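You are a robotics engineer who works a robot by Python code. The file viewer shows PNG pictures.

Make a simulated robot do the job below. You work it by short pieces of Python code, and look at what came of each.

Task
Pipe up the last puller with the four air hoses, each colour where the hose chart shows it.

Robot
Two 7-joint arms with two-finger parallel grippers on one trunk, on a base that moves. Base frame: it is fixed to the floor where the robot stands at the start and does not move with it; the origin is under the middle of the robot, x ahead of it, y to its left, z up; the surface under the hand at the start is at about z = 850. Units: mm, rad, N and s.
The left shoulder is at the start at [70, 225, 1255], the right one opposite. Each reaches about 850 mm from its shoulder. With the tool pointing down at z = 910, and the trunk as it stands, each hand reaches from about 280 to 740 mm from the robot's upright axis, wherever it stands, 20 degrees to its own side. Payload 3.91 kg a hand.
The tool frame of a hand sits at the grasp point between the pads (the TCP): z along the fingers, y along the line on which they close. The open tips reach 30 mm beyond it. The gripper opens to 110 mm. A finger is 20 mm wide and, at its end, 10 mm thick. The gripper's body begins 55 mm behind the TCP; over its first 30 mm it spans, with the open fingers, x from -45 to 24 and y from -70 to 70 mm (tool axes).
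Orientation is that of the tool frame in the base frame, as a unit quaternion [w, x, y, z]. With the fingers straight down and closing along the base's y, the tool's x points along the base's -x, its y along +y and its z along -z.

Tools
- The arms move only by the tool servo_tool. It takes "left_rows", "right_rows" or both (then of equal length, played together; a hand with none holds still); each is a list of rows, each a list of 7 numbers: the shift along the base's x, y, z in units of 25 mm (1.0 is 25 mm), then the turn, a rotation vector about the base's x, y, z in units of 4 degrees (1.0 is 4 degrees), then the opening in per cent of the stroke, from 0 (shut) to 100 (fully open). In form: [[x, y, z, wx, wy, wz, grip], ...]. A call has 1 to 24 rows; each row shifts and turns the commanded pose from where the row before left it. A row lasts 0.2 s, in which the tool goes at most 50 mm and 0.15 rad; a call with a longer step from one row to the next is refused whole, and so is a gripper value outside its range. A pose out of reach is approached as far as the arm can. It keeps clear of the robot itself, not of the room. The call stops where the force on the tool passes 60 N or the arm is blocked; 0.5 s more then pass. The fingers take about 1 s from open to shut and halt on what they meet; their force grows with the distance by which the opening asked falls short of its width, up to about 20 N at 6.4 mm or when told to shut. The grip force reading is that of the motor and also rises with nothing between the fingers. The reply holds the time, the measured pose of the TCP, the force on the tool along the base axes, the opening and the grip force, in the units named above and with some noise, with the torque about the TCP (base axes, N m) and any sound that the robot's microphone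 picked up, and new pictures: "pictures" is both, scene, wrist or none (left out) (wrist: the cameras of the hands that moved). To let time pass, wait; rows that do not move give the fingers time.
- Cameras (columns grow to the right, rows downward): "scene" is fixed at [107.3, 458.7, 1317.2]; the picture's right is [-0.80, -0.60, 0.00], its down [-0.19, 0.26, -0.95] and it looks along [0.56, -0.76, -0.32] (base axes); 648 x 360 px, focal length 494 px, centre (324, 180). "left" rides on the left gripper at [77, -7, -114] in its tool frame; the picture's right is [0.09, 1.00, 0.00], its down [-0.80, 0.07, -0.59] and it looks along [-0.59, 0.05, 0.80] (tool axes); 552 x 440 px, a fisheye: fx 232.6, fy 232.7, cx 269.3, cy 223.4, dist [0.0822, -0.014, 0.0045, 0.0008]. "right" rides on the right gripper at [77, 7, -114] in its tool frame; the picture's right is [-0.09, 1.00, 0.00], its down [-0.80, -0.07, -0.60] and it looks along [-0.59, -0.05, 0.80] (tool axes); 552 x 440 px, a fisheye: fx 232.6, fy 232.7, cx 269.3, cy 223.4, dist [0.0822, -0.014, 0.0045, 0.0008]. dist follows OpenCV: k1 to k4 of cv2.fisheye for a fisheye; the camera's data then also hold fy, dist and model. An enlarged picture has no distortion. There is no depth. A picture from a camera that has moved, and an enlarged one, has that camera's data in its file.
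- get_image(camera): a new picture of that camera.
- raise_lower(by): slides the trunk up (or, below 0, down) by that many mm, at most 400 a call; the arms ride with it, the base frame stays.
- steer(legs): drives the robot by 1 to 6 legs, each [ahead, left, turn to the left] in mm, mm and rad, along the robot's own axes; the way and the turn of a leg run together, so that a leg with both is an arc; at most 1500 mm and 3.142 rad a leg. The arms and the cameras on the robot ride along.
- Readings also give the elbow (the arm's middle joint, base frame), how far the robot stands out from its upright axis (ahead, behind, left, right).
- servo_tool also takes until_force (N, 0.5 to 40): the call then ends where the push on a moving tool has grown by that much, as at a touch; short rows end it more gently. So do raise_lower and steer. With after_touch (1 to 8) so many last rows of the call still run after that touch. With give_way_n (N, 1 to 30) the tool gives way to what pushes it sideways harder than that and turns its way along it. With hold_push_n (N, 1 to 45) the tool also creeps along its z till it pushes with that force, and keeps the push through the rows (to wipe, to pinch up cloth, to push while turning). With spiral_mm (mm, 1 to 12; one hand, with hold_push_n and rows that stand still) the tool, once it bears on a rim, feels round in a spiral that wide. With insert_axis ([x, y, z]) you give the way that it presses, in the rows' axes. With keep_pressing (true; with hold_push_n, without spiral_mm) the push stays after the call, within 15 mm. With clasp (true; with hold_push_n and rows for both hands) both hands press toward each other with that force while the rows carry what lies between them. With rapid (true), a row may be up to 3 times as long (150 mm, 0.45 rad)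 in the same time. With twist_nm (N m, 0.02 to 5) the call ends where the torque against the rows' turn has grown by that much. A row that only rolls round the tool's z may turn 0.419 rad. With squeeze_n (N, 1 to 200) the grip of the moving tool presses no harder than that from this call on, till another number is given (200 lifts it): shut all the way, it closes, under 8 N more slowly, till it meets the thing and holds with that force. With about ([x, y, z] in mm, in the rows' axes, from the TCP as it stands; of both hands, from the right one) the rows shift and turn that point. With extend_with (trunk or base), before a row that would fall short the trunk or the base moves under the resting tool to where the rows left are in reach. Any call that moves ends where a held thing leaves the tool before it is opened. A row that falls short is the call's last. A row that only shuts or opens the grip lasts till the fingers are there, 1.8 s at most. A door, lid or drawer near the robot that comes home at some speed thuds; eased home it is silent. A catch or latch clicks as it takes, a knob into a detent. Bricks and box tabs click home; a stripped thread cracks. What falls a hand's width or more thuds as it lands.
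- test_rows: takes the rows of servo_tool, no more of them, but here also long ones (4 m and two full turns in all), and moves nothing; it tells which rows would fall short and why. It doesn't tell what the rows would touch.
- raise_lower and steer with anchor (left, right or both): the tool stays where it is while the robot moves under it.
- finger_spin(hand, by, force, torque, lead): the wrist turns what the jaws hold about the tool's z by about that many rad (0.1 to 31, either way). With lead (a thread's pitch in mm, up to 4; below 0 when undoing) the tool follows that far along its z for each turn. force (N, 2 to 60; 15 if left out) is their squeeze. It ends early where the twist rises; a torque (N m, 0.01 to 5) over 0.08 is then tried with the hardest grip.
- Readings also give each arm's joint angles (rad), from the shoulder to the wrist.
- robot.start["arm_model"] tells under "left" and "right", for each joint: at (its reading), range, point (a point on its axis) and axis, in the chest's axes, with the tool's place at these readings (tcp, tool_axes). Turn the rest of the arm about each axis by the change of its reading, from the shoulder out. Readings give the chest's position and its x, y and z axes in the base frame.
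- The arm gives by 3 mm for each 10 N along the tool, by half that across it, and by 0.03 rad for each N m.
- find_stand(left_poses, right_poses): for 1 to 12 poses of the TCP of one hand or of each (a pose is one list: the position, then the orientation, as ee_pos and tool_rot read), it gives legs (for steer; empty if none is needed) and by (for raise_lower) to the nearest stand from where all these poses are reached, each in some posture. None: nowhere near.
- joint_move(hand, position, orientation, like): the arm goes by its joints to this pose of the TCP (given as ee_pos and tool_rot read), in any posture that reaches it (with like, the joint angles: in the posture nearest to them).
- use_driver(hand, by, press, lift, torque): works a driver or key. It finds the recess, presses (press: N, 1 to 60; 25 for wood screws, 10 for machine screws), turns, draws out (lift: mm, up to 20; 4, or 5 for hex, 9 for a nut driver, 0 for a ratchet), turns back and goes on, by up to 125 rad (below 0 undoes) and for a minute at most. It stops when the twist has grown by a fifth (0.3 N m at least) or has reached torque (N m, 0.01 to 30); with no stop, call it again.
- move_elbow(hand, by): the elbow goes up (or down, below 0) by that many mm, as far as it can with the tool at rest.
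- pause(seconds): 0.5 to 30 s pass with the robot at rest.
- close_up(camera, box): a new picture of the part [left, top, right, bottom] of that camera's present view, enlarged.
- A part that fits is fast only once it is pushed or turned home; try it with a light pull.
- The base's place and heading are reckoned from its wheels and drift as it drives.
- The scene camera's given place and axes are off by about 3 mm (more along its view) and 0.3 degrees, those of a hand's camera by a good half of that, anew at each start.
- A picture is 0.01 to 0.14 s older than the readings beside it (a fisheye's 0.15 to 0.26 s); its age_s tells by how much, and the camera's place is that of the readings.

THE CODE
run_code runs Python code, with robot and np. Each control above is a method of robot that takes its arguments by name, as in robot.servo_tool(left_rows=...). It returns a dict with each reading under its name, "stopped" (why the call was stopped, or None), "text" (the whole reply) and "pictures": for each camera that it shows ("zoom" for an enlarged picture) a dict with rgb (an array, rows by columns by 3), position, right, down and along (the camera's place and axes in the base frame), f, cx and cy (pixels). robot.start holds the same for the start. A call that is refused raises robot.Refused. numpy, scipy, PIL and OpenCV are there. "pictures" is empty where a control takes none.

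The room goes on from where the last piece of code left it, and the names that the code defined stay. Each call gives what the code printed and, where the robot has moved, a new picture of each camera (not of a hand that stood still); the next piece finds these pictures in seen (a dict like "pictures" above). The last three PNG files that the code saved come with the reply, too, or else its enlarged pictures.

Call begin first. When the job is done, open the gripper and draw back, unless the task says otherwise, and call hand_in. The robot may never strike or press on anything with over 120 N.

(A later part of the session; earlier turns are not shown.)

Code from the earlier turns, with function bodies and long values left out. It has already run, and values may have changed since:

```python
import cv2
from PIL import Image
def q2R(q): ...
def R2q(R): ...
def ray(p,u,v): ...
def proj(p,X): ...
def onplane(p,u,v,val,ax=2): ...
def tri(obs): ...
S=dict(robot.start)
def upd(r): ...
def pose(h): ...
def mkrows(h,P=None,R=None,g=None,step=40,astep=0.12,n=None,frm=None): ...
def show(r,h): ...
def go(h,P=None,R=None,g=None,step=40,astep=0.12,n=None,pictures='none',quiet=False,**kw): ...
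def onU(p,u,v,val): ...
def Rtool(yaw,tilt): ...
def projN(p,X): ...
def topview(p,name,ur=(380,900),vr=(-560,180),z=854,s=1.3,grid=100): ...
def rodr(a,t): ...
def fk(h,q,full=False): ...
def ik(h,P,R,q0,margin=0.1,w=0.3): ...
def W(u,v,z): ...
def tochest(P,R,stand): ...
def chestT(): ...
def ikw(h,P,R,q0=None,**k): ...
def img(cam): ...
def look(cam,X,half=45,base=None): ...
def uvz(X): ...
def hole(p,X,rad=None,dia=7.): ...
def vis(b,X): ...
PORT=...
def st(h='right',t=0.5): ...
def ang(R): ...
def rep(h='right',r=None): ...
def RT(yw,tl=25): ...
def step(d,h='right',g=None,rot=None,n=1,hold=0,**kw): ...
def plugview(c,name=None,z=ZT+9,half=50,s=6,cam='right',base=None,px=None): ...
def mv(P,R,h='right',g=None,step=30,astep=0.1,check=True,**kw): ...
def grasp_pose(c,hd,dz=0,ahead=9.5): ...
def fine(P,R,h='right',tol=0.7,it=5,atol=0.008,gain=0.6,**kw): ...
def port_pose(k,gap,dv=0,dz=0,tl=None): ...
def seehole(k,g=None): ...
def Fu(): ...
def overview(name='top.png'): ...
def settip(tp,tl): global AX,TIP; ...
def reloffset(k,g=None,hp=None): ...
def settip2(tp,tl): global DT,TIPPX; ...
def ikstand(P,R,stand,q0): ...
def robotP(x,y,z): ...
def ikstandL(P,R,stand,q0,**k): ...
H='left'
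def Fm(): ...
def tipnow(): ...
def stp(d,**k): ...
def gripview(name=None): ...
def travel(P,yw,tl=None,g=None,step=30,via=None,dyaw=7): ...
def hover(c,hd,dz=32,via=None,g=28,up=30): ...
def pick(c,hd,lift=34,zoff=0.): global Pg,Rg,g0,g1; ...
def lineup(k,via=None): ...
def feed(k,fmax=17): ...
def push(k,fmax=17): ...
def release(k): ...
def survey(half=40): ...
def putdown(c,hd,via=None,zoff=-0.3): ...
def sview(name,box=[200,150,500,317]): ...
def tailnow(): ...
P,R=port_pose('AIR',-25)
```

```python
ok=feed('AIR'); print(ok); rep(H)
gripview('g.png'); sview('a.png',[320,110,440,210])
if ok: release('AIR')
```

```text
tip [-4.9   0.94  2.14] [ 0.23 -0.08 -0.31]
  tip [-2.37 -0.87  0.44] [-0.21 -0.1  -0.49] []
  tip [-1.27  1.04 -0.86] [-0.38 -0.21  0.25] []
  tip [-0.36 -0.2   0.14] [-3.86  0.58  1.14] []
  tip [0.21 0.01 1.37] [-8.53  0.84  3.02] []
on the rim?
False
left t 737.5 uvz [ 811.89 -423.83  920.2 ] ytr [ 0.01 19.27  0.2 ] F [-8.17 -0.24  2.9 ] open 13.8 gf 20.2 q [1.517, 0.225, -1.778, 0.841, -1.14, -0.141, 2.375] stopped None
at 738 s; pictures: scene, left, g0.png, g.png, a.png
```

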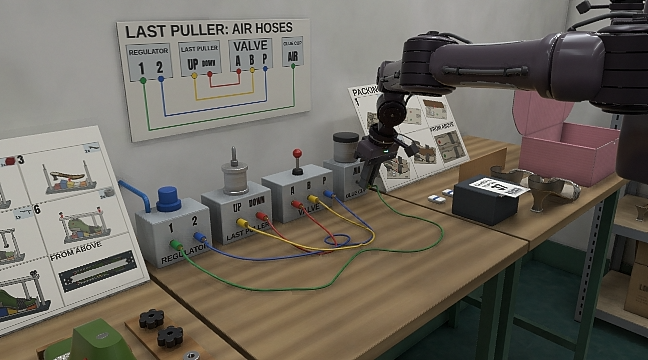

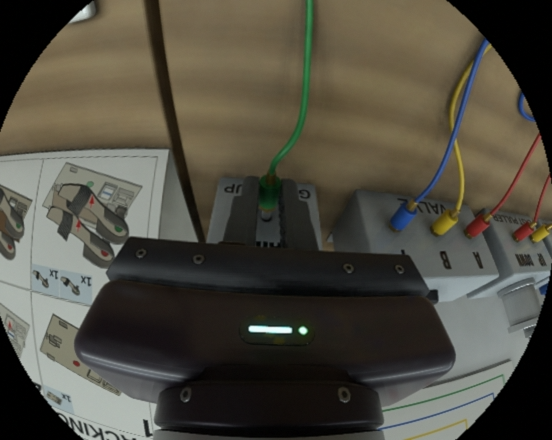

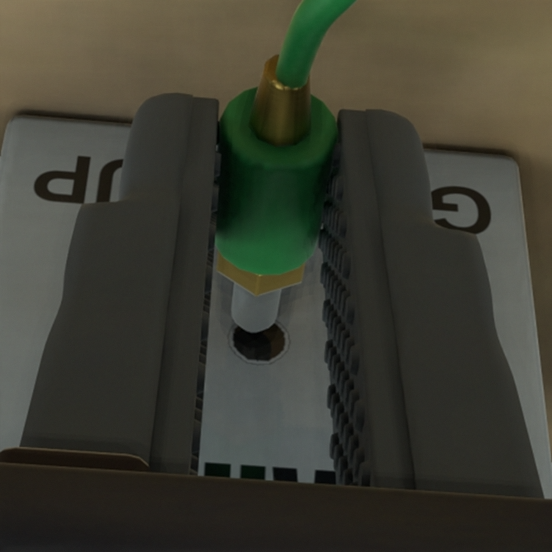

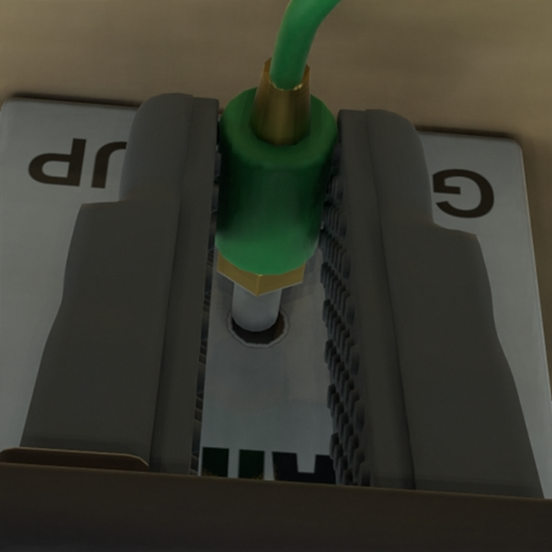

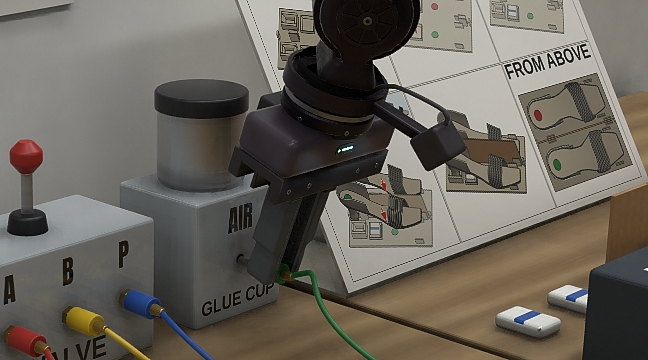

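```python
print('moment',uvz(np.array(S['left_moment'])))
stp((-7,0,1),n=3,hold=3); rep(H)
PORT['AIR']=PORT['AIR']+W(-1.5,0.4,2.0)
P,R=port_pose('AIR',2); fine(P,R,h=H,it=4,until_force=4); print('tip',uvz(tipnow()-PORT['AIR']),Fm())
gripview('g0.png')
ok=push('AIR'); print(ok); rep(H); print('moment',uvz(np.array(S['left_moment'])))
gripview('g.png'); sview('a.png',[320,110,440,210])
```

```text
moment [0.01 0.11 0.03]
left t 739.0 uvz [ 807.73 -422.6   918.2 ] ytr [-0.01 19.63  0.12] F [ 0.02 -0.1  -0.4 ] open 13.8 gf 20.3 q [1.515, 0.253, -1.77, 0.901, -1.14, -0.169, 2.4] stopped None
tip [-1.57  1.02 -0.03] [-0.25  0.09 -0.39]
  tip [ 0.58 -0.1  -0.51] [-0.52 -0.18 -0.31] []
  tip [ 3.02 -0.41 -1.39] [-0.53 -0.52 -0.58] []
  tip [ 3.74  0.12 -0.09] [-1.64  0.11 -0.74] []
  tip [6.21 0.47 0.32] [-4.59  0.53  1.21] []
  tip [ 7.76 -1.25 -0.01] [-2.57 -0.32  0.89] []
  tip [8.08 0.53 0.09] [-3.53 -0.67  1.85] []
  tip [ 9.95 -0.99  1.03] [-6.39  0.19  2.23] []
  tip [10.5  -0.15 -0.45] [-10.41   0.88   3.  ] []
  tip [13.76  0.04 -0.47] [-9.5   1.48  3.35] []
  tip [13.45  0.39  1.14] [-9.    2.    2.73] ['heard: snap']
  tip [15.96 -0.74  0.59] [-13.25   3.2    3.71] []
True
left t 754.8 uvz [ 826.13 -424.11  921.4 ] ytr [-0.02 19.3   0.09] F [-13.12   2.69   3.3 ] open 13.8 gf 20.6 q [1.508, 0.169, -1.778, 0.71, -1.131, -0.106, 2.311] stopped None
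moment [0.05 0.16 0.07]
at 755 s; pictures: scene, left, g0.png, g.png, a.png
```

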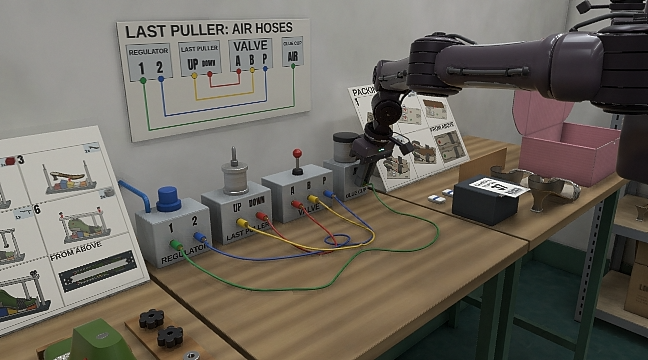

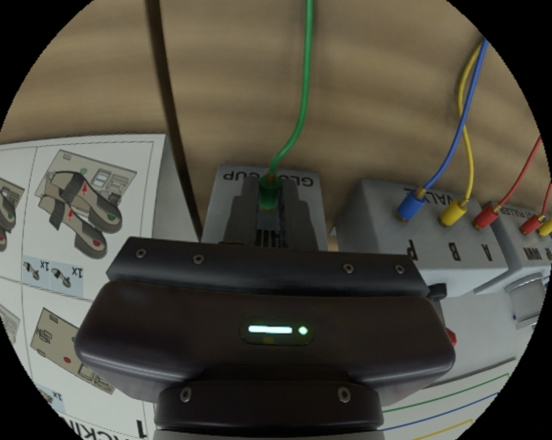

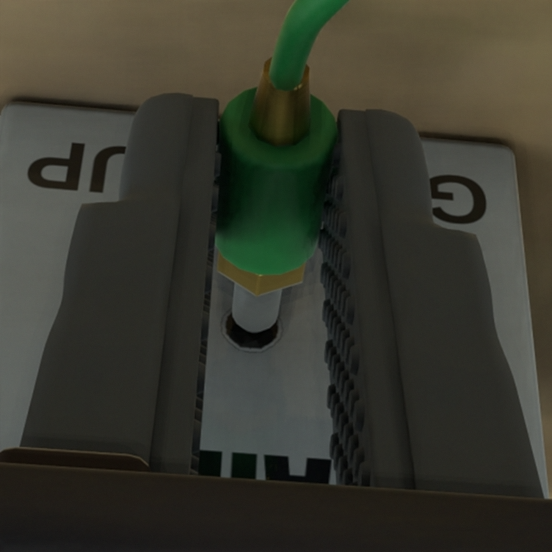

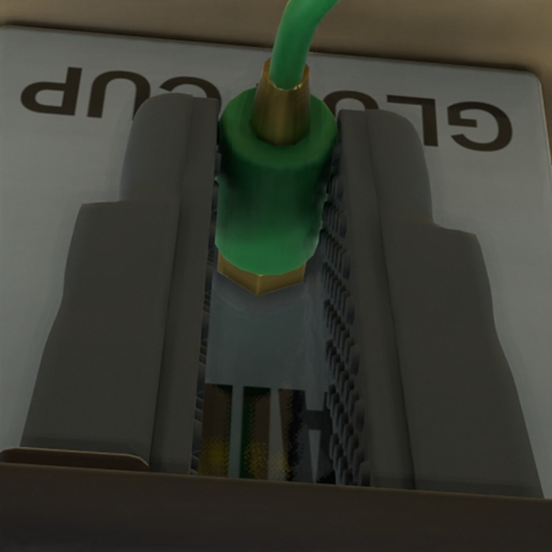

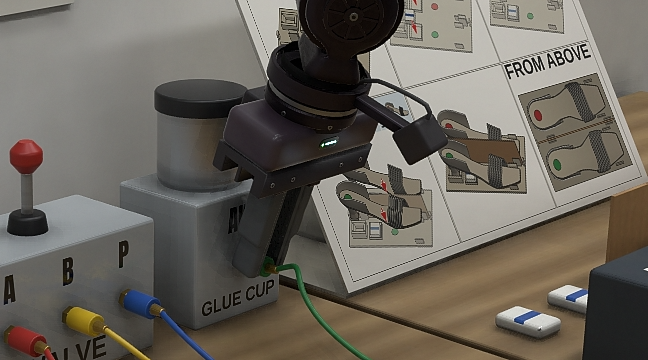

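```python
release('AIR')
travel(W(560,-400,1130),-10,tl=10,g=100,via=[W(690,-420,1040)]); rep(H); st(H,3)
sview('a.png',[150,190,290,268]); sview('b.png',[270,160,390,227])
fin=img('scene'); a=robot.start['pictures']['scene']['rgb'].astype(float); b=fin['rgb'].astype(float)
b*=np.median(a)/np.median(b)
df=cv2.GaussianBlur(np.abs(a-b).max(2),(3,3),0)
Image.fromarray(cv2.resize(np.clip(df*4,0,255).astype('u1'),None,fx=1.5,fy=1.5)).save('diff.png')
```

```text
pull test [15.84 -0.95  0.61] [4.88 2.98 0.13]
left t 763.4 uvz [ 825.75 -424.88  921.1 ] ytr [ 0.33 20.09  0.09] F [-0.33 -0.46 -0.4 ] open 28.5 gf 0.1 q [1.51, 0.202, -1.766, 0.777, -1.127, -0.143, 2.339] stopped None
left t 766.0 uvz [ 763.82 -424.29  985.3 ] ytr [ 0.38 19.67 -0.3 ] F [0.02 0.51 0.  ] open 28.5 gf 0.0 q [1.602, 0.396, -1.651, 1.234, -1.326, -0.243, 2.573] stopped None
left t 768.4 uvz [ 563.51 -398.44 1130.2 ] ytr [-10.49   9.91  -0.01] F [0.39 0.07 0.2 ] open 109.8 gf 0.0 q [2.342, 0.595, -1.958, 2.046, -1.312, 0.415, 2.974] stopped None
at 771 s; pictures: scene, left, a.png, b.png, diff.png
```

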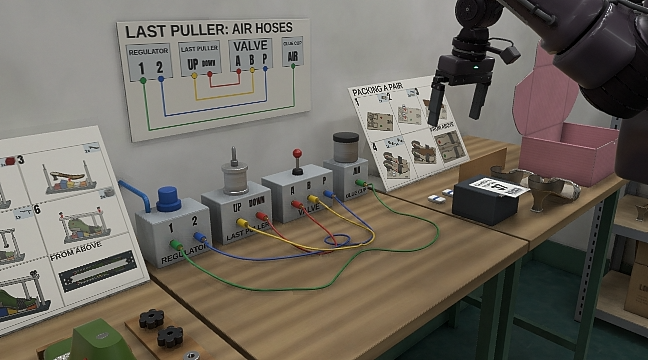

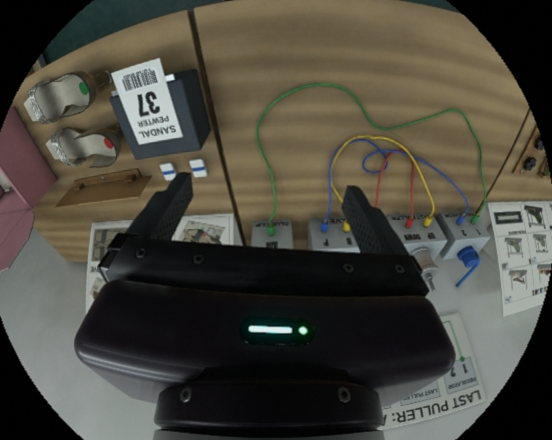

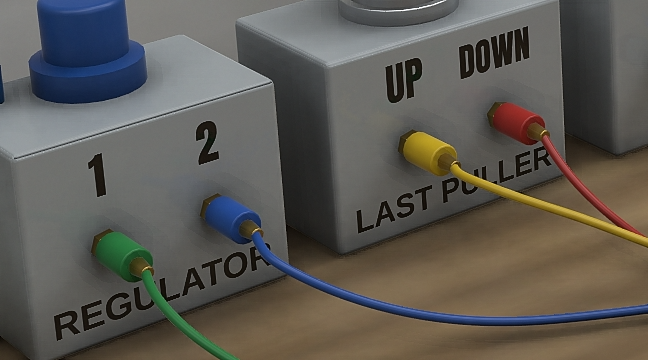

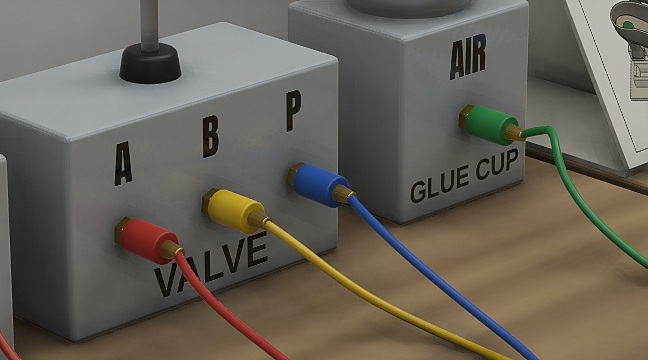

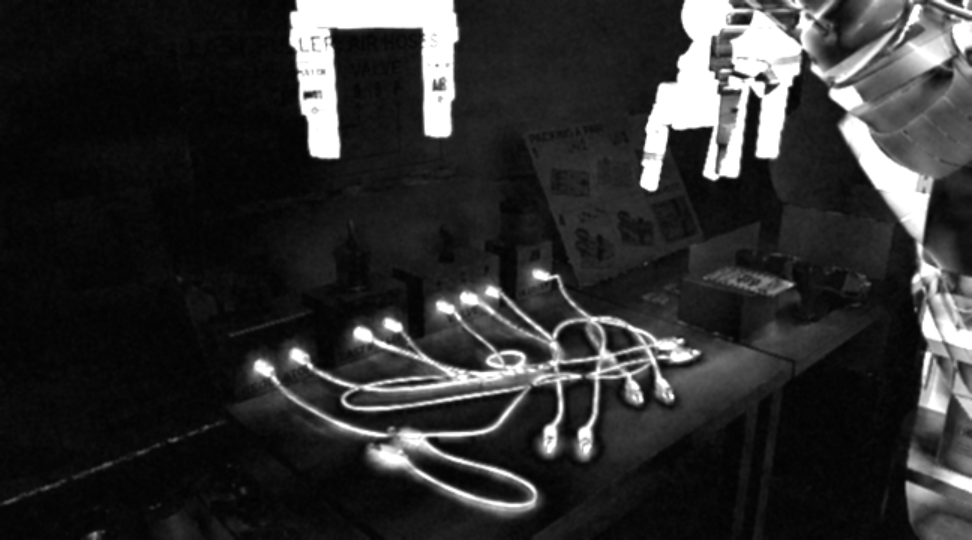

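```python
sview('a.png',[105,10,335,150])
c=[cv2.resize(x[165:235,415:590],None,fx=4,fy=4,interpolation=cv2.INTER_CUBIC) for x in (robot.start['pictures']['scene']['rgb'],fin['rgb'])]
Image.fromarray(np.vstack(c)).save('b.png'); rep('left'); rep('right')
```

```text
left t 771.4 uvz [ 563.23 -397.98 1130.3 ] ytr [-10.37   9.89   0.09] F [-0.05  0.3  -0.5 ] open 109.8 gf 0.0 q [2.342, 0.595, -1.958, 2.046, -1.312, 0.414, 2.974] stopped None
right t 771.4 uvz [ 403.02 -792.03 1194.9 ] ytr [-165.33    0.11   -0.01] F [ 0.11 -0.08 -0.3 ] open 110.1 gf 0.1 q [0.098, 2.423, 0.307, 2.206, -1.229, 0.89, -1.107] stopped None
at 771 s; pictures: a.png, b.png
```

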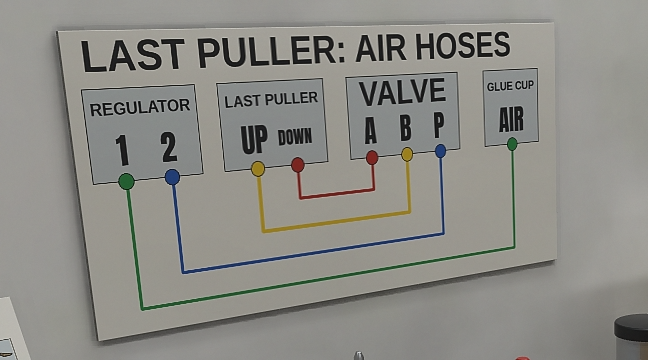

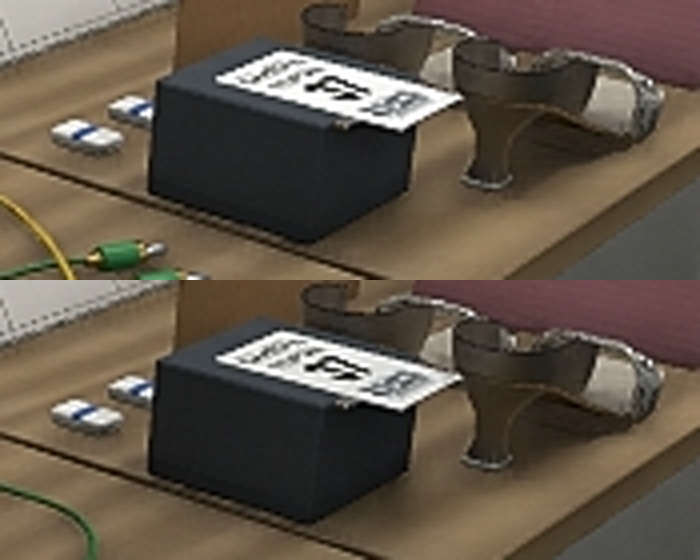

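Request:
hand_in()

```text
Handed in.
```

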